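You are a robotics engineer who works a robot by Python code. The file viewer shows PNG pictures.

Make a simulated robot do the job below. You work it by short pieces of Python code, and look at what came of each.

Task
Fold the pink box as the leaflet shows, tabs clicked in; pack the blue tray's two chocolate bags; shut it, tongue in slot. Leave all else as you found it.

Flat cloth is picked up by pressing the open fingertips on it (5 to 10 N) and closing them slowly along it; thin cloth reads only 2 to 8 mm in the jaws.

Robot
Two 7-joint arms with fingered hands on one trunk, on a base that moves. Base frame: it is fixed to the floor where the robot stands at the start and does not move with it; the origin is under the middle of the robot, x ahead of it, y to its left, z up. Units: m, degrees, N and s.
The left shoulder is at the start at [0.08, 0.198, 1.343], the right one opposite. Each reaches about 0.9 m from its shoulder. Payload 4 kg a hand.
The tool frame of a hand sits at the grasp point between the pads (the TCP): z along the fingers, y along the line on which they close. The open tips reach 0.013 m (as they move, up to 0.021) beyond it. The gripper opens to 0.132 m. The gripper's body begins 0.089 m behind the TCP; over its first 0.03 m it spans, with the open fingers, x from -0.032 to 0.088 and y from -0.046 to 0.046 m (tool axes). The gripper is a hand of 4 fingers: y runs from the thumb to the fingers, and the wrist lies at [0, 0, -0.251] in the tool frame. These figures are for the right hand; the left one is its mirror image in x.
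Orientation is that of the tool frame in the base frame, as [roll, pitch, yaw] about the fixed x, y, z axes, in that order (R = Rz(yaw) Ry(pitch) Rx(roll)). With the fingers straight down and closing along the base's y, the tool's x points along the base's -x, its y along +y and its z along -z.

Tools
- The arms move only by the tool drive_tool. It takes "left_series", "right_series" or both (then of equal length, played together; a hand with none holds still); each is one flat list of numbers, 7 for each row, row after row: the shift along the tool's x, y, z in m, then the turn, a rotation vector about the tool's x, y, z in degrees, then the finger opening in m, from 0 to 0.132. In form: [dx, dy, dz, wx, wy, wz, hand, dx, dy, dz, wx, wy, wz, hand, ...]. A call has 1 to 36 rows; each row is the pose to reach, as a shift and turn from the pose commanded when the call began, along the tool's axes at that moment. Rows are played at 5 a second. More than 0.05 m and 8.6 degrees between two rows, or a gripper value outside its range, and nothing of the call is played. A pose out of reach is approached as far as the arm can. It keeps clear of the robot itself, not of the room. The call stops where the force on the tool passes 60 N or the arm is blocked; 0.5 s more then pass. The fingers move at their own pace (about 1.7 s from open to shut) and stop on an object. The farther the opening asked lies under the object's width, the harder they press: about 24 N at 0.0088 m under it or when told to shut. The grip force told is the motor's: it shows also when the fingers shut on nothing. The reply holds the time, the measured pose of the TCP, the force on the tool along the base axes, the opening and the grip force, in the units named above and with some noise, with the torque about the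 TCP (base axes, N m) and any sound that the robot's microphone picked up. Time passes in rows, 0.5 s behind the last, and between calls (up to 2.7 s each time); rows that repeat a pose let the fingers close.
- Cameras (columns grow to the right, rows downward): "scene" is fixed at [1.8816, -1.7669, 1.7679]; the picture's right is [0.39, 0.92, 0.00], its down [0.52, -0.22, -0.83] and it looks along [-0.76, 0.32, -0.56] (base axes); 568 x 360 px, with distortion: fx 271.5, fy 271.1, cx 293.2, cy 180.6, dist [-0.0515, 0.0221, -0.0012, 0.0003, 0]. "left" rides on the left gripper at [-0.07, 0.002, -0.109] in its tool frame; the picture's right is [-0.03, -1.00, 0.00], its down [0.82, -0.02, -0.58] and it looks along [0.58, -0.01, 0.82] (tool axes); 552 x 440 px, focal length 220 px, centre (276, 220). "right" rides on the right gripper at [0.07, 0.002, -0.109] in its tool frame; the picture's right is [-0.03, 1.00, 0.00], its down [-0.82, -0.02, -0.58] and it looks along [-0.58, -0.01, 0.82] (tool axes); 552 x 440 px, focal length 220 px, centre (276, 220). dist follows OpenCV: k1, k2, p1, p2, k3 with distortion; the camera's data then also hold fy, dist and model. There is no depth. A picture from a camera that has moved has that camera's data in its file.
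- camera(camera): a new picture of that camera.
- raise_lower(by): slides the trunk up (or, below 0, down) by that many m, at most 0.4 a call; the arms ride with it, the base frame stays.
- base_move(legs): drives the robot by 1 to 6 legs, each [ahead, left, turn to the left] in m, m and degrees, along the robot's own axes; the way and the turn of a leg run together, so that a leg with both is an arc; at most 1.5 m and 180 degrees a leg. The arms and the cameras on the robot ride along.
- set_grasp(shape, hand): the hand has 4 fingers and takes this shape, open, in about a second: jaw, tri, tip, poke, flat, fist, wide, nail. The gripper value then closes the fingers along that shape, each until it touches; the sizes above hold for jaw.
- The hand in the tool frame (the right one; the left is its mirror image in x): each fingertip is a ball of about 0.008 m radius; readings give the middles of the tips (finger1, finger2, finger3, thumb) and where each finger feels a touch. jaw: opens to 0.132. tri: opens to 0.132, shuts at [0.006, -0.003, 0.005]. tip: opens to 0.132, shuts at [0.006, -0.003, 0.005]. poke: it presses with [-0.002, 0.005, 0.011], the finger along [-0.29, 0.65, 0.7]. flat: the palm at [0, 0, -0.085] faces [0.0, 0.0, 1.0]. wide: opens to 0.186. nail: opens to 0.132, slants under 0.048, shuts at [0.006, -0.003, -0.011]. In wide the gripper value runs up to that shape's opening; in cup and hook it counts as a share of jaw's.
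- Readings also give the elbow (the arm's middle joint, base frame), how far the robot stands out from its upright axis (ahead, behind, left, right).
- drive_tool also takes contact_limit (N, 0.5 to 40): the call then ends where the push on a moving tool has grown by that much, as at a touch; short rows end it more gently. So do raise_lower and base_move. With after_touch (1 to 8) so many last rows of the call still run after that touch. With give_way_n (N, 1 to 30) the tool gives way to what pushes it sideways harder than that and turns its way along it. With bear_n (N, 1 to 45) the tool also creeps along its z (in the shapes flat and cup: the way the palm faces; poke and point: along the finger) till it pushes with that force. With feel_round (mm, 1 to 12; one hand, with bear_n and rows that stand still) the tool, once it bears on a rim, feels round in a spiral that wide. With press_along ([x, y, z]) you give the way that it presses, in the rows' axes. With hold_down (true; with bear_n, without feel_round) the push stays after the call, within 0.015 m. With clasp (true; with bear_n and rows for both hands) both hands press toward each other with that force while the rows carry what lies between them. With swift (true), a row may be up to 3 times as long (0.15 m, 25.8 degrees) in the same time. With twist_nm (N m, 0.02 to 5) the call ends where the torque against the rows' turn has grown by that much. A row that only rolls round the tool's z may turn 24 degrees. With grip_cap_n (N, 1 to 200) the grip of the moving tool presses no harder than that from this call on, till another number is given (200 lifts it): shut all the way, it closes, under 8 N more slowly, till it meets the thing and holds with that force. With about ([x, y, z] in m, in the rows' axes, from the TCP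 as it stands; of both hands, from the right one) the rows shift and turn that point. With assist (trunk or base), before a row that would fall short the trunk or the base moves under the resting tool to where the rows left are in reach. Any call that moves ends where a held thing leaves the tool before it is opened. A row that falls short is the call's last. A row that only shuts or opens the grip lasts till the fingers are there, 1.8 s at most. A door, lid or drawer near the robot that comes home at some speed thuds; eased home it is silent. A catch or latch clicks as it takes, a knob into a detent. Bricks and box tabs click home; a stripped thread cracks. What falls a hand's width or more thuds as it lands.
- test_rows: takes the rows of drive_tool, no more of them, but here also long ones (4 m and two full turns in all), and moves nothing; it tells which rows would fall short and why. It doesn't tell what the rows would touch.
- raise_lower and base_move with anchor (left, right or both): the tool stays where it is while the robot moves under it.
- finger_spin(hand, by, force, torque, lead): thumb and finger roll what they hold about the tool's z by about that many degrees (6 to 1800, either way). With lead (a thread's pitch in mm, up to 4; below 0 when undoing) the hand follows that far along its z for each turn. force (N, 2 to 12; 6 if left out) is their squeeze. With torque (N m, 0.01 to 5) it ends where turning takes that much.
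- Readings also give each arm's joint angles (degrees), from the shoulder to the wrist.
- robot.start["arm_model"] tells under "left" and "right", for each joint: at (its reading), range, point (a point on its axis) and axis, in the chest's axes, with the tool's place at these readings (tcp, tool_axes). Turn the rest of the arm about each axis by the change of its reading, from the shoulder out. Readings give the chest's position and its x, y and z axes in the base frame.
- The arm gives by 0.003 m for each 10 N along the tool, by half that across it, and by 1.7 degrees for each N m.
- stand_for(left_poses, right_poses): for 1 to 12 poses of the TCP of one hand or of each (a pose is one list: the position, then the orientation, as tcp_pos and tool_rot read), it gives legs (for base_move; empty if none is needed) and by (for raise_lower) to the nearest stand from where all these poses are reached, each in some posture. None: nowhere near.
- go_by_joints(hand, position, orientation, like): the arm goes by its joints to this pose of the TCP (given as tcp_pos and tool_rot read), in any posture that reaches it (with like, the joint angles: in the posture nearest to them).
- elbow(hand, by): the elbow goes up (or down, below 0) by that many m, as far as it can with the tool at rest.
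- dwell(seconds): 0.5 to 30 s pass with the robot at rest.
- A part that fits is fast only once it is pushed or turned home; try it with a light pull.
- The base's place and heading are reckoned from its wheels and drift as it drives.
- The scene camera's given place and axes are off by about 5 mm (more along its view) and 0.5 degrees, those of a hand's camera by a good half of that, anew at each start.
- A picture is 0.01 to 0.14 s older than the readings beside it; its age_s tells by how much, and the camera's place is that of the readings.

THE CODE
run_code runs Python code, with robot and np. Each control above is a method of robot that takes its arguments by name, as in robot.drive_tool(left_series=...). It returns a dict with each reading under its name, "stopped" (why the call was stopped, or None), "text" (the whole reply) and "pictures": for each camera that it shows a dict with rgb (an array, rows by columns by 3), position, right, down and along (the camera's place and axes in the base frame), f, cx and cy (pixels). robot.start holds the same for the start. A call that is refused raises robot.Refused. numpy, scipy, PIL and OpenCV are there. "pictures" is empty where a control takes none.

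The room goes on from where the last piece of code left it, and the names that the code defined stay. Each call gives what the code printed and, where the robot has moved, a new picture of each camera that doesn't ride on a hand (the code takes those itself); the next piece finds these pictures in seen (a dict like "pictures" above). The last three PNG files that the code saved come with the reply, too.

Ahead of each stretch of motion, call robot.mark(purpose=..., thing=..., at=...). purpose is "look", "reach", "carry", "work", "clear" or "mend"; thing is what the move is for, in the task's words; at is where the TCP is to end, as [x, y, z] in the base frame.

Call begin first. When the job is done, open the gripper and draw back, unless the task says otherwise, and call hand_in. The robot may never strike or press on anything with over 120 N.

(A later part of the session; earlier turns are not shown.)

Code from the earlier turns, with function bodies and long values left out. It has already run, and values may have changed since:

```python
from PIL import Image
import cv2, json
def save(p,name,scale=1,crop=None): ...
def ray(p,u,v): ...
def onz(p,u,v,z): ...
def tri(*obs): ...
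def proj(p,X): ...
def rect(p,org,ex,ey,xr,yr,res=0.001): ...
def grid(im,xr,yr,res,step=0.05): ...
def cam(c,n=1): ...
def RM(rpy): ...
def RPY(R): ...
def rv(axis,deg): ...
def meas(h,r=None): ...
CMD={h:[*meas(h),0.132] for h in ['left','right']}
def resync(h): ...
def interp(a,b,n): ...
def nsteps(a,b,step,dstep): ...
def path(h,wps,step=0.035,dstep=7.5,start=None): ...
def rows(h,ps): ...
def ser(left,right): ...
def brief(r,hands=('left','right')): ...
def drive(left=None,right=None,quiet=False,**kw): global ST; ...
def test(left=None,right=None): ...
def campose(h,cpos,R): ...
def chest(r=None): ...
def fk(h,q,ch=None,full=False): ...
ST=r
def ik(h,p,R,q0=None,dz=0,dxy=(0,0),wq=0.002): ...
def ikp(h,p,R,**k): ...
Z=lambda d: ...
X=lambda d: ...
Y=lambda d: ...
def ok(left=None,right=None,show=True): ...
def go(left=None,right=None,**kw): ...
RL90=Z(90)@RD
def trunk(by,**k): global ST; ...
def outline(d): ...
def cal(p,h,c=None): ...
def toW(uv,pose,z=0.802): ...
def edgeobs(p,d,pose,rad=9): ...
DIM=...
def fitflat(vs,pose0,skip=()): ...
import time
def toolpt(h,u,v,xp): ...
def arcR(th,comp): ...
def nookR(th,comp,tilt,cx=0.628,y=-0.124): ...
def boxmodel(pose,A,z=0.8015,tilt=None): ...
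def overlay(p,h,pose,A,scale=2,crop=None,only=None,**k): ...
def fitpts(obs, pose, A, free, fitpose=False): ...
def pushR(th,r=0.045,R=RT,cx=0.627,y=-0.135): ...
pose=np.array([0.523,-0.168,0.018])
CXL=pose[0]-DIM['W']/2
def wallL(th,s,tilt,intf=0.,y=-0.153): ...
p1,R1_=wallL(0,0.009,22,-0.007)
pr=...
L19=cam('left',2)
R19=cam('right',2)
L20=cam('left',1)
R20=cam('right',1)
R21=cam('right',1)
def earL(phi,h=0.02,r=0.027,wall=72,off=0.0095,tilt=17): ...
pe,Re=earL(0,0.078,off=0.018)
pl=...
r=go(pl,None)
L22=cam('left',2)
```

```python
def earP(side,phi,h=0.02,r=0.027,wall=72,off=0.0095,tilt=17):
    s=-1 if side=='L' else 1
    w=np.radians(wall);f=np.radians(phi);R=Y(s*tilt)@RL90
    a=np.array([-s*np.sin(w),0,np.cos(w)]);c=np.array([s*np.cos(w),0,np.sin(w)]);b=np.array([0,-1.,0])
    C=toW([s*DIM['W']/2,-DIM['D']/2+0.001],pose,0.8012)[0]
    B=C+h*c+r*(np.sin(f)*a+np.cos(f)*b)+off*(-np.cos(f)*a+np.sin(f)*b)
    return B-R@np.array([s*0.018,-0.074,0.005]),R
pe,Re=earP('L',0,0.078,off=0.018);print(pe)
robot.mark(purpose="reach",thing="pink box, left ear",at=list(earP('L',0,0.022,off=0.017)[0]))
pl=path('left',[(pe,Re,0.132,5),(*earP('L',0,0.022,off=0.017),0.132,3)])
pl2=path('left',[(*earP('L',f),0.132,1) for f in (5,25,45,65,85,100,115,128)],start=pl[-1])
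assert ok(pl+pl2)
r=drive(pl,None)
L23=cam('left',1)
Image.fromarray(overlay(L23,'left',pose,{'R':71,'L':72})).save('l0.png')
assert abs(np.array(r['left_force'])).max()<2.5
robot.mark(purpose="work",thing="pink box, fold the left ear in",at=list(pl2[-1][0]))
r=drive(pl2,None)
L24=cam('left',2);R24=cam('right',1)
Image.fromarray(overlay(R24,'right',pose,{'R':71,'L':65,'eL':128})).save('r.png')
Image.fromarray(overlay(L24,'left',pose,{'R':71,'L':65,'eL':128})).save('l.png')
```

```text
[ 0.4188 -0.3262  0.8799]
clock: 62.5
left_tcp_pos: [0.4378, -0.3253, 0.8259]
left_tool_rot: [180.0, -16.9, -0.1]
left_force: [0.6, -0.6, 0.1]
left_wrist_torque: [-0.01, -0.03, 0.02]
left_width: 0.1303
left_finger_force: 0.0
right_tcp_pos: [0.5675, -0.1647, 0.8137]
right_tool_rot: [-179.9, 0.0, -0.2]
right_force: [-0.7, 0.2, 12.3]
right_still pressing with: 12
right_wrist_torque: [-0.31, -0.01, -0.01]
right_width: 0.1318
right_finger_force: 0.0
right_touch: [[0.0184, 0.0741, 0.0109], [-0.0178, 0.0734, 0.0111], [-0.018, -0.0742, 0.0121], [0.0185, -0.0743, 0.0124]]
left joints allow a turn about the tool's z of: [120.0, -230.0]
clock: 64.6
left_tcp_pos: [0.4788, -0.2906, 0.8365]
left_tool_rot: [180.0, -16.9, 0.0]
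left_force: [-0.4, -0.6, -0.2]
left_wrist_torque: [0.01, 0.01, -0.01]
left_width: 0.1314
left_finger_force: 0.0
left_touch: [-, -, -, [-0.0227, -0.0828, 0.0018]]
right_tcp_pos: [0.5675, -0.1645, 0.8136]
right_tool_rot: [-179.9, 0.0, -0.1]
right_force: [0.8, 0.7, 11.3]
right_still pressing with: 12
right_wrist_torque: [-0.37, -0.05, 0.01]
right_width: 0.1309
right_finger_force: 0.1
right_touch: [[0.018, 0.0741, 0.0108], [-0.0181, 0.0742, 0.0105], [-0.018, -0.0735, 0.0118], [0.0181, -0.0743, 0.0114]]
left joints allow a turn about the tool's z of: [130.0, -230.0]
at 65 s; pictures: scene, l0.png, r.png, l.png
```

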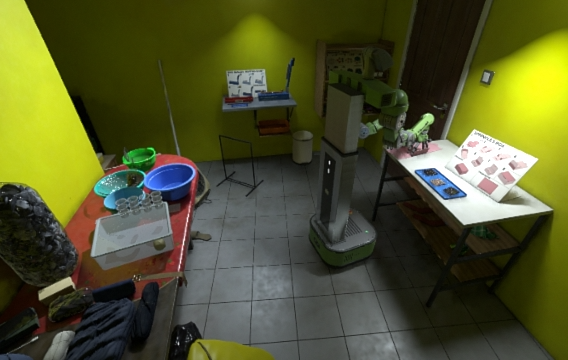

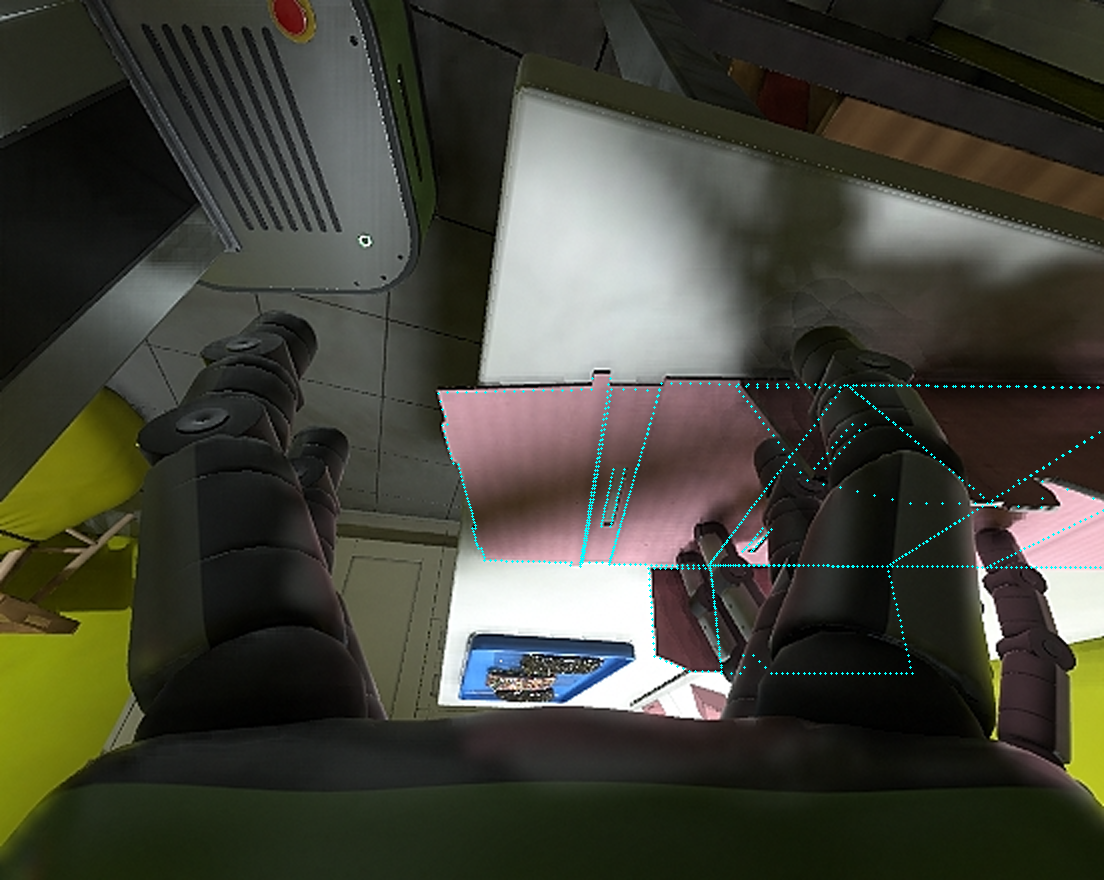

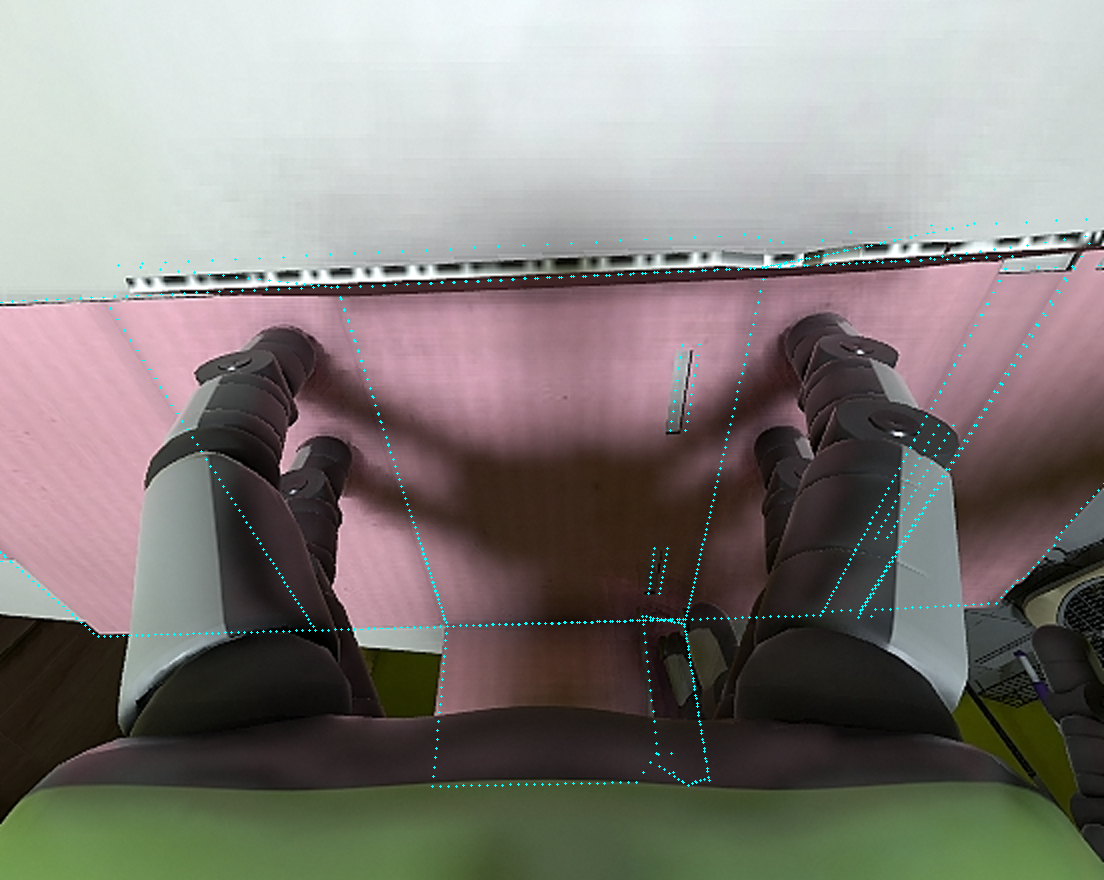

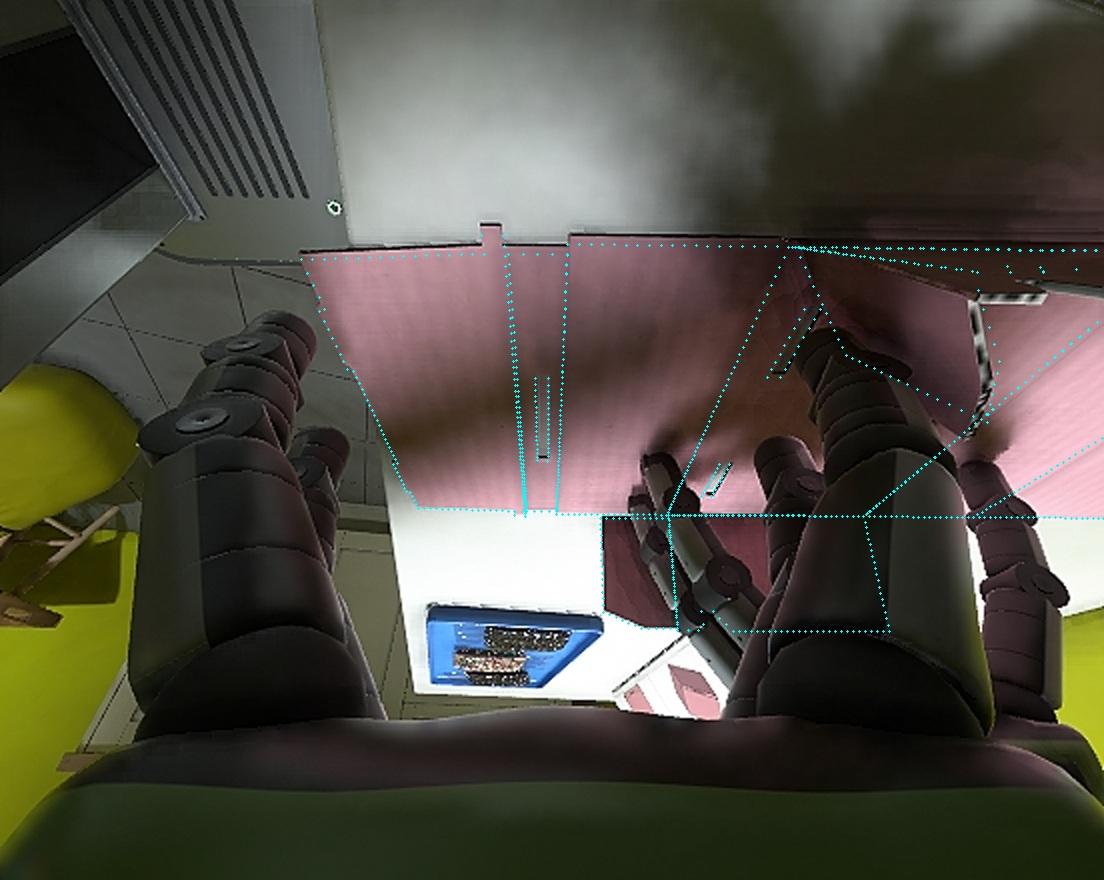

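```python
r=go(path('left',[(*earP('L',f,wall=69),0.132,1) for f in (135,142)]),None,contact_limit=3)
L25=cam('left',1)
robot.mark(purpose="clear",thing="pink box, left ear",at=[0.45,-0.32,0.90])
pl=path('left',[(*earP('L',115),0.132,1),(*earP('L',85,0.03),0.132,1),(*earP('L',60,0.05,off=0.013),0.132,1),(*earP('L',50,0.085,off=0.016),0.132,1)])
r=go(pl,None)
L26=cam('left',2);R26=cam('right',1)
Image.fromarray(overlay(L25,'left',pose,{'R':71,'L':66,'eL':138})).save('l0.png')
Image.fromarray(overlay(L26,'left',pose,{'R':71,'L':72,'eL':70})).save('l.png')
```

```text
clock: 65.6
left_tcp_pos: [0.4762, -0.2833, 0.838]
left_tool_rot: [-179.9, -17.0, 0.1]
left_force: [0.0, -0.4, -0.2]
left_wrist_torque: [0.03, -0.01, -0.01]
left_width: 0.1314
left_finger_force: 0.0
left_touch: [-, -, -, [-0.0234, -0.0806, 0.0112]]
right_tcp_pos: [0.5676, -0.1647, 0.8137]
right_tool_rot: [-179.9, 0.0, -0.2]
right_force: [0.4, 1.3, 11.6]
right_still pressing with: 12
right_wrist_torque: [-0.27, 0.03, 0.03]
right_width: 0.132
right_finger_force: 0.1
right_touch: [[0.018, 0.0746, 0.011], [-0.0179, 0.074, 0.0111], [-0.0186, -0.074, 0.0122], [0.0185, -0.0738, 0.0124]]
left joints allow a turn about the tool's z of: [130.0, -230.0]
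clock: 66.9
left_tcp_pos: [0.4453, -0.33, 0.893]
left_tool_rot: [-180.0, -16.9, 0.1]
left_force: [-0.6, -0.5, -0.4]
left_wrist_torque: [-0.01, -0.02, -0.02]
left_width: 0.1314
left_finger_force: 0.0
right_tcp_pos: [0.5675, -0.1645, 0.8137]
right_tool_rot: [-179.8, 0.0, -0.2]
right_force: [0.0, -0.1, 12.1]
right_still pressing with: 12
right_wrist_torque: [-0.35, -0.04, 0.03]
right_width: 0.1321
right_finger_force: 0.1
right_touch: [[0.0177, 0.0746, 0.011], [-0.0175, 0.0742, 0.0113], [-0.0176, -0.0735, 0.0128], [0.0186, -0.0741, 0.0122]]
left joints allow a turn about the tool's z of: [110.0, -230.0]
at 67 s; pictures: scene, l0.png, l.png
```

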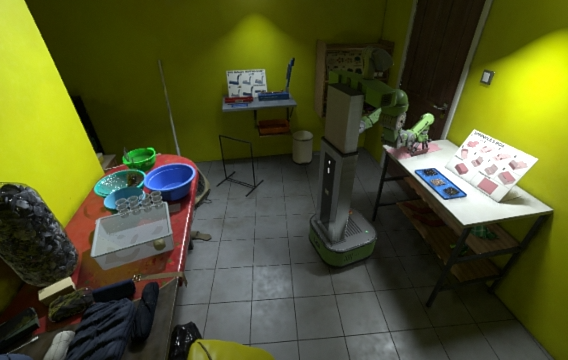

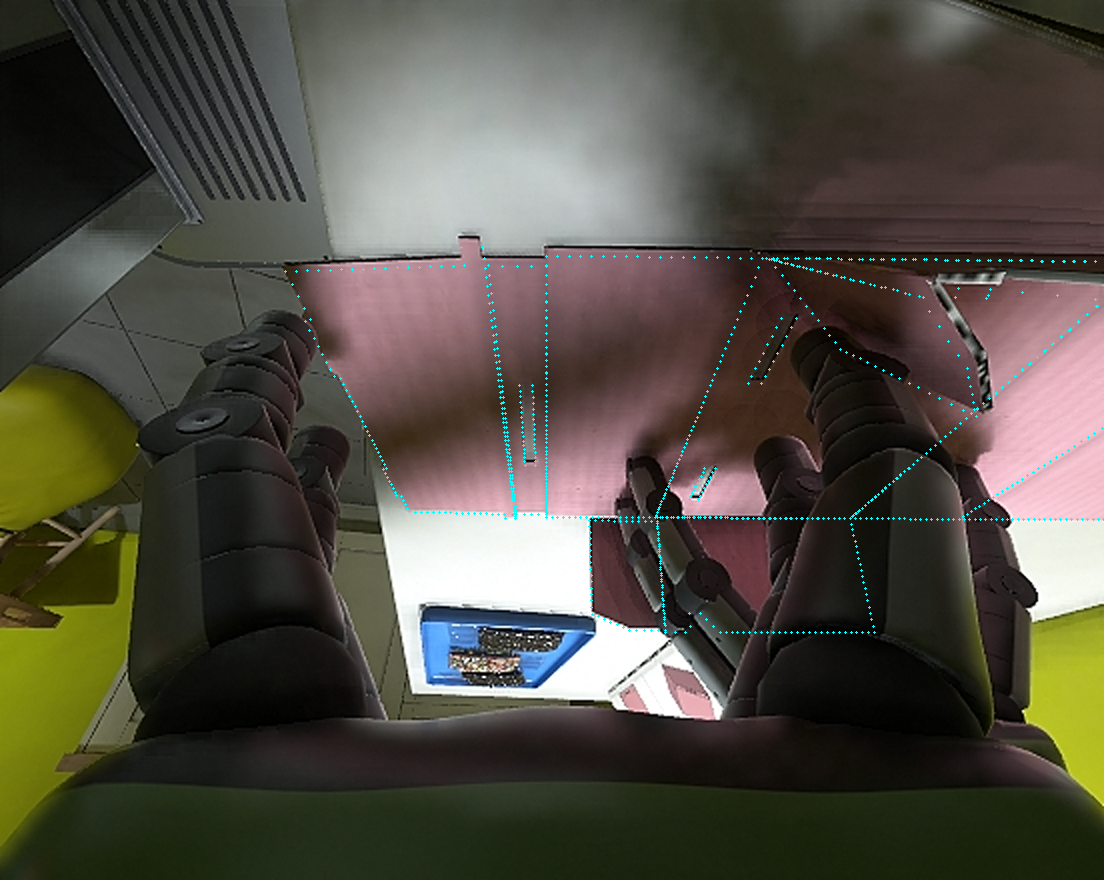

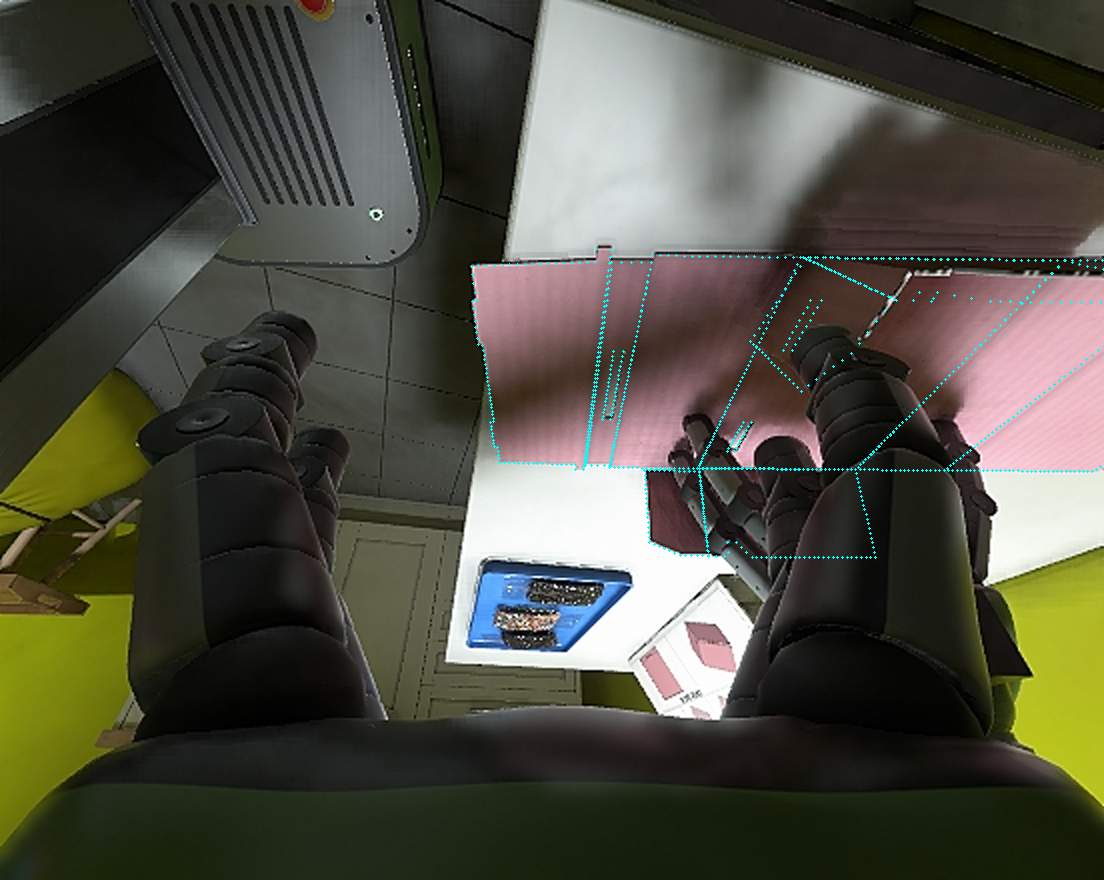

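```python
print('0.025 jaw: dip',toolpt('left',405,340,0.027),'pip',toolpt('left',292,405,0.029))
print(fitpts([(L26,'left','eL',1,910,272),(L26,'left','eL',2,884,310)],pose,{'L':70,'eL':70},['L','eL']))
qr=ST['right_joint angles'];ql=ST['left_joint angles']
for dz,dy in [(0,0),(0.06,0),(0,-0.06),(0.04,-0.04)]:
    print('dz,dy',dz,dy)
    for tl,g in [(0,0.132),(15,0.132),(15,0.06)]:
        R=X(tl)@RL90;B=np.array([0.605,-0.415,0.785])
        ikp('right',B-R@np.array([0,-(g/2+0.008),0.005]),R,dz=dz,dxy=(0,dy),q0=[-30,-20,70,70,130,130,-15])
    R=X(20)@RL90
    ikp('right',[0.60,-0.33,0.88],R,dz=dz,dxy=(0,dy),q0=[-30,0,50,60,130,130,-15])
    ikp('left',[0.525,-0.085,0.813],RL90,dz=dz,dxy=(0,dy))
```

```text
0.025 jaw: dip [-0.027   0.0379 -0.0107] pip [-0.029   0.0477 -0.0443]
({'L': np.float64(60.9), 'eL': np.float64(82.9)}, array([ 0.523, -0.168,  0.018]), array([-0.4, -6.4, -1. ,  6.8]))
dz,dy 0 0
right [ 0.605 -0.489  0.79 ] [-41. -50.  65.  97. 120. 148. -19.] err 0.000 0.0 margin 16 j6
right [ 0.605 -0.488  0.771] [-52. -40.  35. 120. 119. 133.  -1.] err 0.000 0.0 margin 26 j2
right [ 0.605 -0.453  0.78 ] [-45. -39.  40. 115. 120. 134.  -8.] err 0.000 0.0 margin 27 j2
right [ 0.6  -0.33  0.88] [-32. -34.  73.  87. 116. 138. -25.] err 0.000 0.0 margin 22 j3
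left [ 0.525 -0.085  0.813] [-15.  58.   1.  36. 141. 117. -25.] err 0.000 0.0 margin 23 j5
dz,dy 0.06 0
right [ 0.605 -0.489  0.79 ] [-41. -38.  43. 103. 127. 138. -12.] err 0.000 0.0 margin 26 j6
right [ 0.605 -0.488  0.771] [-52. -34.  19. 120. 128. 119.  10.] err 0.000 0.0 margin 27 j4
right [ 0.605 -0.453  0.78 ] [-45. -30.  21. 117. 128. 121.   2.] err 0.000 0.0 margin 30 j4
right [ 0.6  -0.33  0.88] [-32. -30.  58.  92. 124. 127. -17.] err 0.000 0.0 margin 36 j2
left [ 0.525 -0.085  0.813] [-15.  70. -12.  19. 152.  93. -13.] err 0.000 0.2 margin 12 j5
dz,dy 0 -0.06
right [ 0.605 -0.489  0.79 ] [-33. -43.  72.  82. 123. 144. -24.] err 0.000 0.0 margin 20 j6
right [ 0.605 -0.488  0.771] [-41. -35.  39. 111. 122. 131. -10.] err 0.000 0.0 margin 31 j2
right [ 0.605 -0.453  0.78 ] [-36. -33.  46. 103. 124. 131. -14.] err 0.000 0.0 margin 33 j2
right [ 0.6  -0.33  0.88] [-27. -22.  71.  75. 121. 133. -26.] err 0.000 0.0 margin 24 j3
left [ 0.525 -0.085  0.813] [-13.  77. -12.  19. 152.  93. -14.] err 0.017 5.7 margin 12 j5
dz,dy 0.04 -0.04
right [ 0.605 -0.489  0.79 ] [-35. -40.  58.  90. 127. 139. -18.] err 0.000 0.0 margin 25 j6
right [ 0.605 -0.488  0.771] [-44. -31.  25. 117. 127. 123.  -1.] err 0.000 0.0 margin 30 j4
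right [ 0.605 -0.453  0.78 ] [-39. -28.  28. 112. 127. 125.  -7.] err 0.000 0.0 margin 35 j4
right [ 0.6  -0.33  0.88] [-29. -26.  64.  81. 125. 127. -20.] err 0.000 0.0 margin 31 j3
left [ 0.525 -0.085  0.813] [-14.  73. -12.  19. 154.  90. -13.] err 0.013 4.5 margin 10 j5
at 67 s; pictures: none, as the robot has not moved
```

```python
from scipy.optimize import minimize
GT=np.array([0,0.025,0.05,0.09,0.132])
def finger(g):
    tip=np.array([g/2+0.008,0.005])
    dip=np.array([np.interp(g,GT,[0.026,0.0365,0.048,0.061,0.072]),np.interp(g,GT,[-0.009,-0.0112,-0.0125,-0.015,-0.0168])])
    pip=np.array([np.interp(g,GT,[0.040,0.0465,0.053,0.057,0.059]),np.interp(g,GT,[-0.0425,-0.0455,-0.0475,-0.0487,-0.049])])
    return [tip,dip,pip,np.array([0.033,-0.092])],[0.008,0.009,0.0105]
def hand2d(c,tilt,g):
    # c: TCP in (s,z); tilt>0: fingers point to +s. returns capsules
    a=np.radians(tilt);ez=np.array([np.sin(a),-np.cos(a)]);ey=np.array([np.cos(a),np.sin(a)])
    pts,rad=finger(g);caps=[]
    for sg in (1,-1):
        q=[c+sg*p[0]*ey+p[1]*ez for p in pts]
        caps+=[(q[i],q[i+1],rad[i]) for i in range(3)]
    caps.append((c+0.04*ey-0.097*ez,c-0.04*ey-0.097*ez,0.008))
    return caps
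def tcp_from_ball(B,tilt,g,sg=1):
    a=np.radians(tilt);return np.array(B)-sg*(g/2+0.008)*np.array([np.cos(a),np.sin(a)])-0.005*np.array([np.sin(a),-np.cos(a)])
class Chain:
    def __init__(s,Ls,k,mu,sgn=-1,grav=1):
        s.L=np.array(Ls);s.k=np.array(k);s.th=np.zeros(len(Ls));s.p=np.zeros(len(Ls));s.mu=mu;s.sgn=sgn;s.g=grav
        s.idx=np.concatenate([[i]*int(L/0.001+1) for i,L in enumerate(Ls)]);s.fr=np.concatenate([np.linspace(0,L,int(L/0.001+1)) for L in Ls])
        s.caps=None;s.slip={};s.extra=lambda th,P:0.;s.org=np.zeros(2)
    def pts(s,th):
        a=np.cumsum(th);d=np.stack([s.sgn*np.cos(a),np.sin(a)],1);J=s.org+np.vstack([[0,0],np.cumsum(d*s.L[:,None],0)])
        return J[s.idx]+d[s.idx]*s.fr[:,None],J
    def con(s,P,caps):
        out=[]
        for a,b,r in caps:
            ab=b-a;t=np.clip((P-a)@ab/(ab@ab),0,1);v=P-(a+t[:,None]*ab);d=np.linalg.norm(v,axis=1);i=d.argmin()
            out.append((r+0.001-d[i],i,t[i],v[i]/(d[i]+1e-9)))
        return out
    def step(s,caps,K=1500.):
        P0,_=s.pts(s.th);fr=[]
        if s.caps is not None:
            for j,(pen,i,t,n) in enumerate(s.con(P0,s.caps)):
                if pen>0:
                    a0,b0,_=s.caps[j];a,b,_=caps[j]
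                    fr.append((j,i,np.array([-n[1],n[0]]),P0[i]+(a+t*(b-a))-(a0+t*(b0-a0)),s.mu*K*pen))
        def E(x):
            th=x/100;P,_=s.pts(th);pp=np.maximum(s.p,0.52*th)
            e=np.sum(np.where(0.52*th>s.p,0.5*s.k*0.48*th**2-0.5*s.k*0.48*(s.p/0.52)**2+0.5*s.k*(s.p/0.52-s.p)**2,0.5*s.k*(th-s.p)**2))
            e+=s.g*0.00062*np.sum(P[:,1])+s.extra(th,P)+np.sum(np.maximum(th-2.46,0)**2)
            for pen,i,t,n in s.con(P,caps):
                if pen>0: e+=0.5*K*pen**2
            for j,i,tg,tar,F in fr: e+=F*np.sqrt(((P[i]-tar)@tg)**2+(5e-5)**2)
            return e*1000
        s.th=minimize(E,s.th*100,method='BFGS',options=dict(gtol=2e-3,maxiter=40)).x/100
        s.p=np.maximum(s.p,0.52*s.th);s.caps=caps
        P,J=s.pts(s.th);return J,[max(0,c[0])*K for c in s.con(P,caps)]
def frontextra(th,P):
    e=0.5*0.03*max(th[0]-0.9,0)**2*0.6+2*max(th[0]-1.59,0)**2
    on=P[:,0]>-0.11
    e+=0.5*1500*np.max(np.where(on,np.maximum(np.where(P[:,0]>0.01,0.0,-0.0005)-P[:,1],0),0))**2
    d=np.linalg.norm(P[64:]-np.array([0.002,0.0595]),axis=1).min()
    return e+0.5*800*max(0.002-d,0)**2
def runfront(keys,mu,ds=0.001):
    ch=Chain([0.063,0.017,0.0622],[0.08,0.077,0.077],mu);ch.extra=frontextra;log=[]
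    prev=None
    for B,tl,g in keys:
        c=tcp_from_ball(B,tl,g)
        if prev is None: prev=(c,tl,g)
        n=max(1,int(max(np.linalg.norm(c-prev[0]),abs(g-prev[2]),abs(tl-prev[1])*0.0013)/ds))
        for i in range(1,n+1):
            w=i/n;caps=hand2d(prev[0]+(c-prev[0])*w,prev[1]+(tl-prev[1])*w,prev[2]+(g-prev[2])*w);J,F=ch.step(caps)
        log.append((J,caps,np.degrees(ch.th),F));prev=(c,tl,g)
    return log
def drawlog(logs,name,sc=1000,W=260,H=230,x0=0.17,z0=0.03,cols=6):
    n=max(len(l) for l in logs);rows_=(n+cols-1)//cols;im=np.full((rows_*H,cols*W,3),255,np.uint8)
    for li,log in enumerate(logs):
        for i,(J,caps,th,F) in enumerate(log):
            ox,oy=(i%cols)*W,(i//cols)*H;T=lambda p:(int(ox+(p[0]+x0)*sc),int(oy+H-(p[1]+z0)*sc))
            if li==0:
                for a,b,r in caps: cv2.line(im,T(a),T(b),(170,170,170),int(2*r*sc))
                cv2.line(im,T((-0.11,-0.001)),T((0.085,-0.001)),(0,0,0),1);cv2.line(im,T((0.002,0)),T((0.002,0.06)),(0,160,0),1)
            col=[(220,0,0),(0,0,220),(0,150,0)][li]
            for a,b in zip(J[:-1],J[1:]): cv2.line(im,T(a),T(b),col,2)
            cv2.putText(im,'%d: '%i+' '.join('%d'%t for t in th)+' F%.1f/%.1f'%(sum(F[:3]),sum(F[3:])),(ox+2,oy+12+13*li),0,0.42,col,1)
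    Image.fromarray(im).save(name)
keys=[((-0.158,-0.012),18,0.11),((-0.146,-0.010),18,0.11),((-0.141,0.012),18,0.11),((-0.125,0.042),18,0.11),((-0.10,0.07),18,0.11),((-0.07,0.092),18,0.11),((-0.04,0.103),20,0.11),((-0.012,0.103),22,0.10),
      ((0.012,0.094),24,0.085),((0.032,0.080),24,0.068),((0.048,0.064),18,0.056),((0.054,0.046),10,0.049),((0.050,0.032),5,0.044),((0.040,0.024),2,0.034),((0.030,0.021),0,0.023),((0.026,0.021),0,0.019)]
t0=time.time();logs=[runfront(keys,mu,0.0015) for mu in (0.2,0.9)];print(time.time()-t0)
drawlog(logs,'a.png')
```

```text
43.49292826652527
at 67 s; pictures: a.png
```

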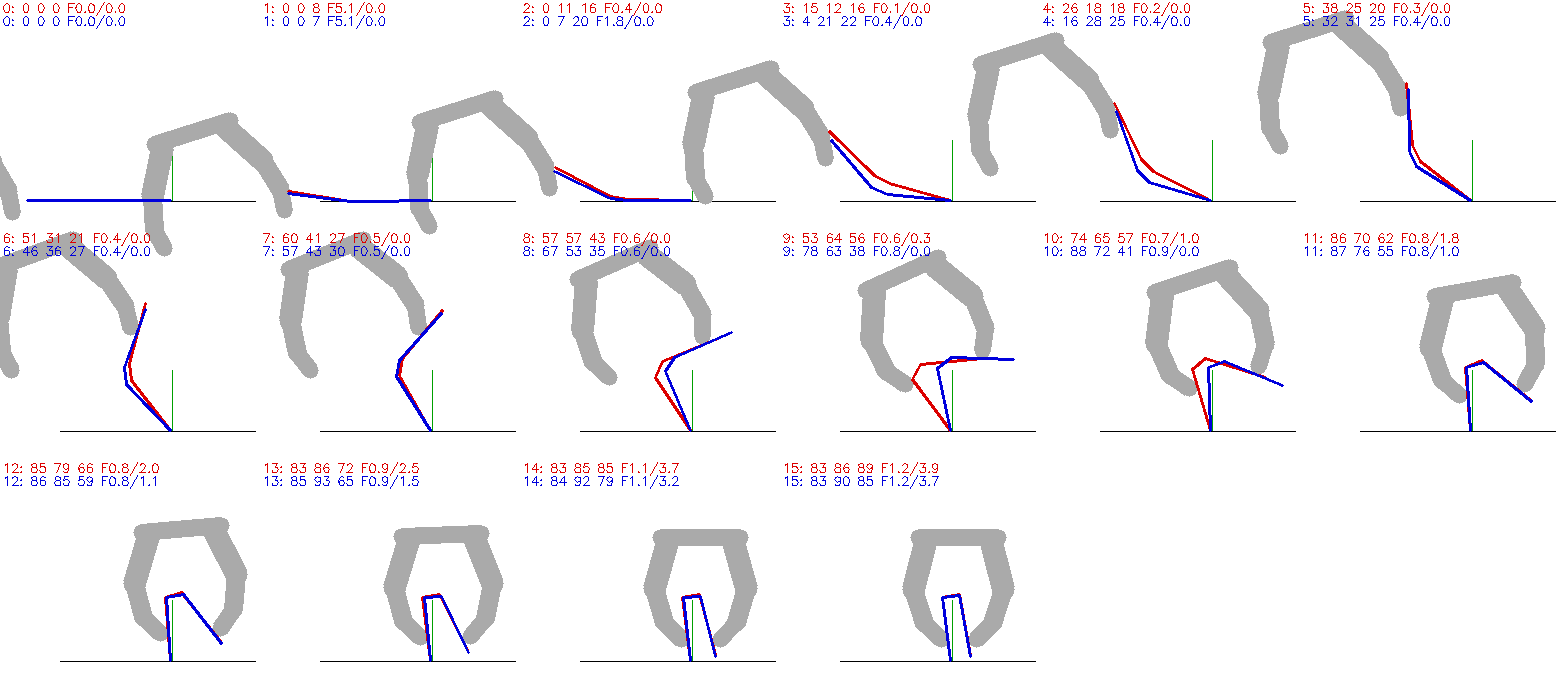

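```python
robot.mark(purpose="work",thing="pink box, slide the front flap over the table's edge",at=[0.62,-0.207,0.813])
resync('right');CMD['right'][1]=RL90.copy();p=CMD['right'][0].copy()
r=drive(right=path('right',[(p+[0.053,-0.043,0],RL90,0.132,4),(None,None,None,1)]),bear_n=8,quiet=True)
print(r['right_tcp_pos'],r['right_force'])
pose=pose+np.r_[(meas('right')[0]-p)[:2]-[0.001,-0.001],0];print(pose)
L27=cam('left',2);R27=cam('right',2)
A={'R':72,'L':69,'eL':70}
Image.fromarray(overlay(L27,'left',pose,A)).save('l.png')
Image.fromarray(overlay(R27,'right',pose,A)).save('r.png')
```

```text
resync right
[0.6208, -0.2079, 0.8137] [-1.3, 2.3, 7.3]
[ 0.5753 -0.2104  0.018 ]
at 68 s; pictures: scene, l.png, r.png
```

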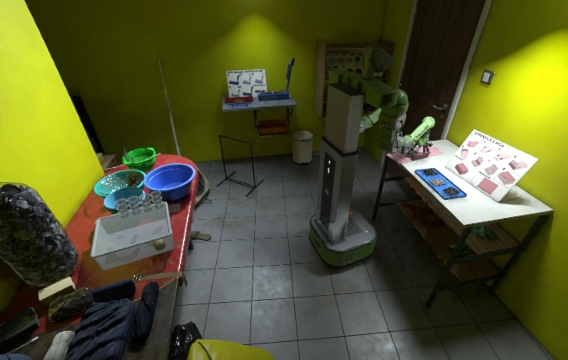

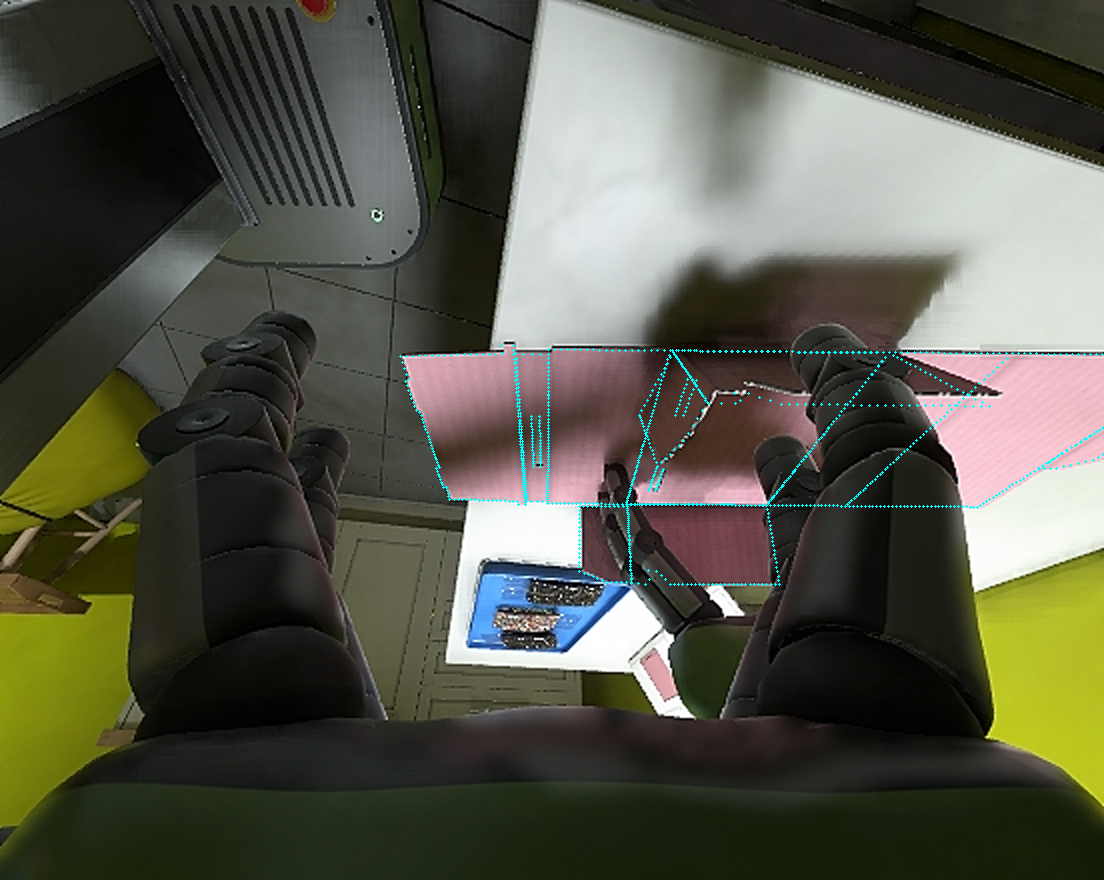

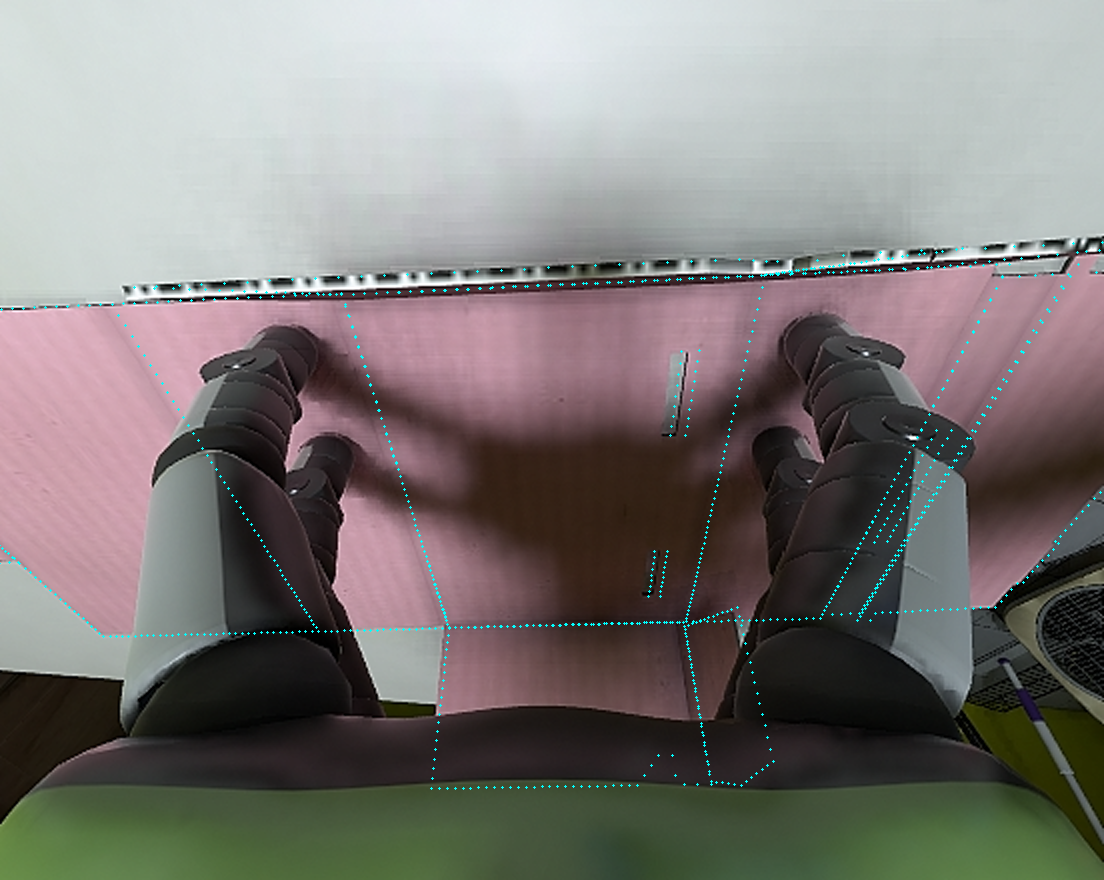

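```python
pose=np.array([0.5755,-0.2097,0.018])
resync('right')
pe,Re=earP('R',0,0.08,off=0.018);print(pe)
robot.mark(purpose="reach",thing="pink box, right ear",at=list(earP('R',0,0.022,off=0.017)[0]))
pr=path('right',[([0.621,-0.21,0.85],RL90,0.132,1),([0.628,-0.23,0.885],Y(3)@RL90,0.132,1),(pe+[0,0,0.003],Re,0.132,6)])
pl=path('left',[([0.50,-0.15,0.893],Y(-6)@RL90,0.132,5),([0.528,-0.087,0.88],RL90,0.132,2),([0.528,-0.085,0.817],RL90,0.132,3)])
r=go(pl,pr,quiet=True)
robot.mark(purpose="work",thing="pink box, hold it down",at=[0.528,-0.085,0.813])
r=drive(left=path('left',[(None,None,None,4)]),bear_n=10,hold_down=True)
R28=cam('right',3);L28=cam('left',2)
A={'R':72,'L':64,'eL':70}
Image.fromarray(overlay(L28,'left',pose,A)).save('l.png')
Image.fromarray(overlay(R28,'right',pose,A)).save('r.png')
```

```text
[ 0.6823 -0.365   0.8818]
resync left
clock: 72.9
left_tcp_pos: [0.5282, -0.0813, 0.813]
left_tool_rot: [-179.7, 0.0, 0.1]
left_force: [-2.0, -1.5, 10.4]
left_mean force: [-0.72, -0.25, 7.48]
left_still pressing with: 10
left_wrist_torque: [-0.12, -0.04, 0.0]
left_width: 0.1316
left_finger_force: 0.0
left_touch: [[-0.0178, 0.0749, 0.0115], [0.0178, 0.0746, 0.0105], [0.018, -0.0738, 0.0109], [-0.0183, -0.0738, 0.0125]]
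right_tcp_pos: [0.6845, -0.368, 0.8795]
right_tool_rot: [-179.8, 16.8, 0.2]
right_force: [0.2, 0.3, -0.7]
right_mean force: [0.15, 0.37, -0.24]
right_wrist_torque: [-0.01, -0.01, -0.01]
right_width: 0.1319
right_finger_force: 0.0
left joints allow a turn about the tool's z of: [150.0, -190.0]
at 73 s; pictures: scene, l.png, r.png
```

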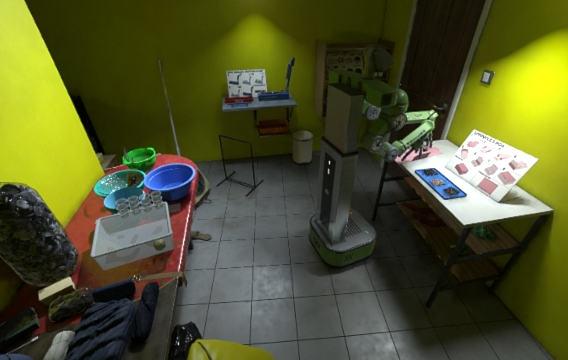

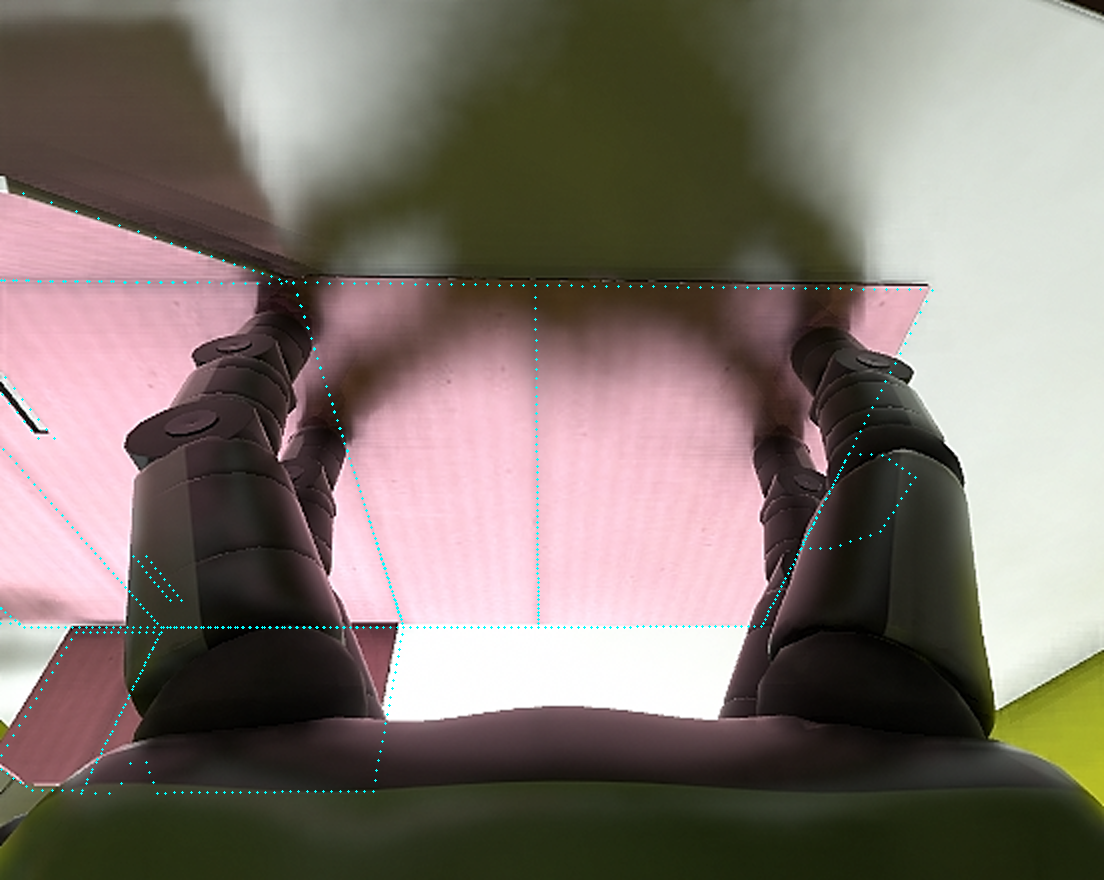

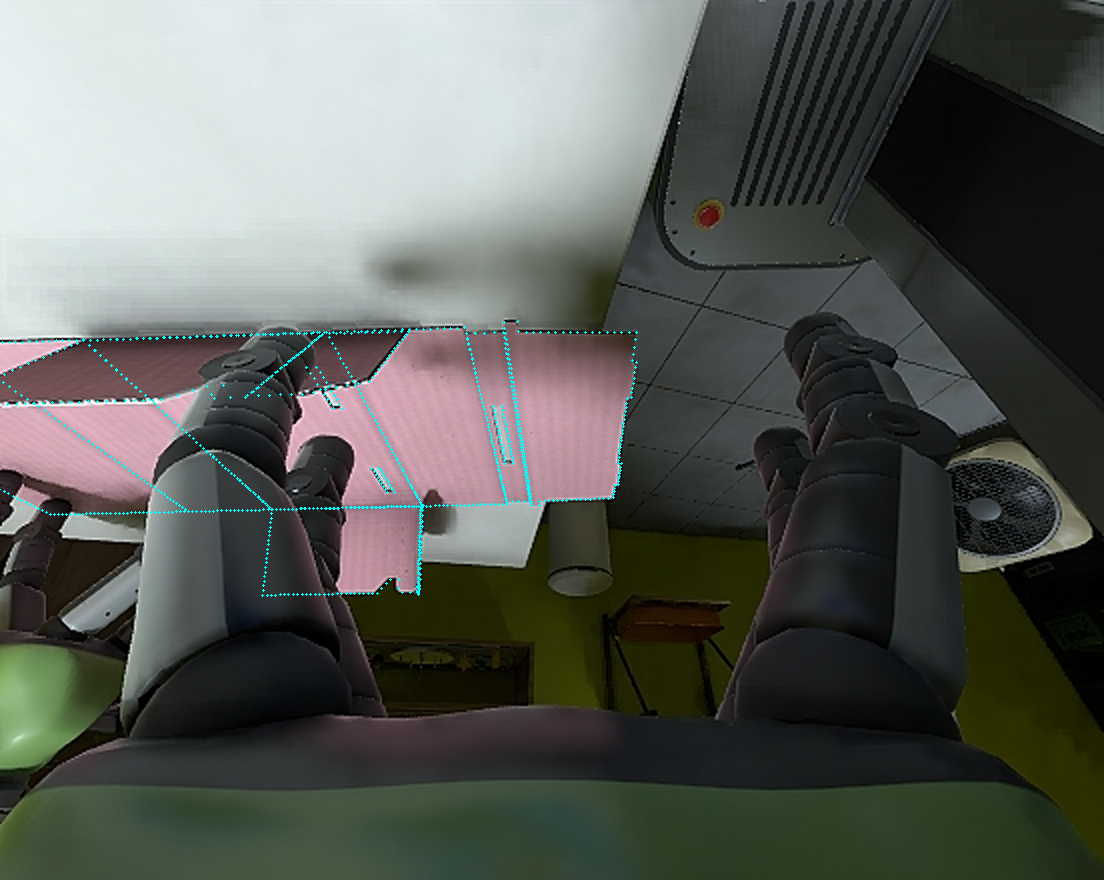

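```python
resync('right');CMD['right'][1]=Re.copy()
pr=path('right',[(*earP('R',0,0.022,off=0.017),0.132,3)])
pr2=path('right',[(*earP('R',f,wall=w),0.132,1) for f,w in ((5,72),(25,74),(45,74),(65,73),(85,72),(100,71),(115,70),(128,69),(138,69))],start=pr[-1])
assert ok(None,pr+pr2)
robot.mark(purpose="work",thing="pink box, fold the right ear in",at=list(pr2[-1][0]))
r=drive(None,pr+pr2)
R29=cam('right',1)
Image.fromarray(overlay(R29,'right',pose,dict(A,R=67,eR=135))).save('r0.png')
robot.mark(purpose="clear",thing="pink box, right ear",at=[0.66,-0.39,0.86])
pr=path('right',[(*earP('R',f,wall=70,h=0.018,off=o),0.132,1) for f,o in ((115,.0095),(88,.0095),(62,.012))]+[(earP('R',60,h=0.025,off=0.03)[0]+[-0.005,-0.012,0.0],Y(13)@RL90,0.132,2)])
r=go(None,pr,quiet=True)
R30=cam('right',2)
Image.fromarray(overlay(R30,'right',pose,dict(A,R=70,eR=70))).save('r.png')
print(r['right_tcp_pos'])
```

```text
clock: 75.9
left_tcp_pos: [0.5283, -0.0816, 0.813]
left_tool_rot: [-179.8, 0.0, 0.1]
left_force: [0.4, -0.4, 9.6]
left_still pressing with: 10
left_wrist_torque: [-0.09, -0.01, 0.0]
left_width: 0.1308
left_finger_force: 0.1
left_touch: [[-0.0185, 0.075, 0.011], [0.0184, 0.0745, 0.0112], [0.0186, -0.0737, 0.0109], [-0.0179, -0.0739, 0.0104]]
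right_tcp_pos: [0.6226, -0.3248, 0.8397]
right_tool_rot: [-179.7, 16.8, 0.3]
right_force: [0.2, 0.0, 0.0]
right_wrist_torque: [0.03, 0.02, 0.07]
right_width: 0.1311
right_finger_force: 0.1
right_touch: [-, -, -, [0.0236, -0.0823, 0.0106]]
right joints allow a turn about the tool's z of: [220.0, -140.0]
[0.6352, -0.3884, 0.8376]
at 77 s; pictures: scene, r0.png, r.png
```

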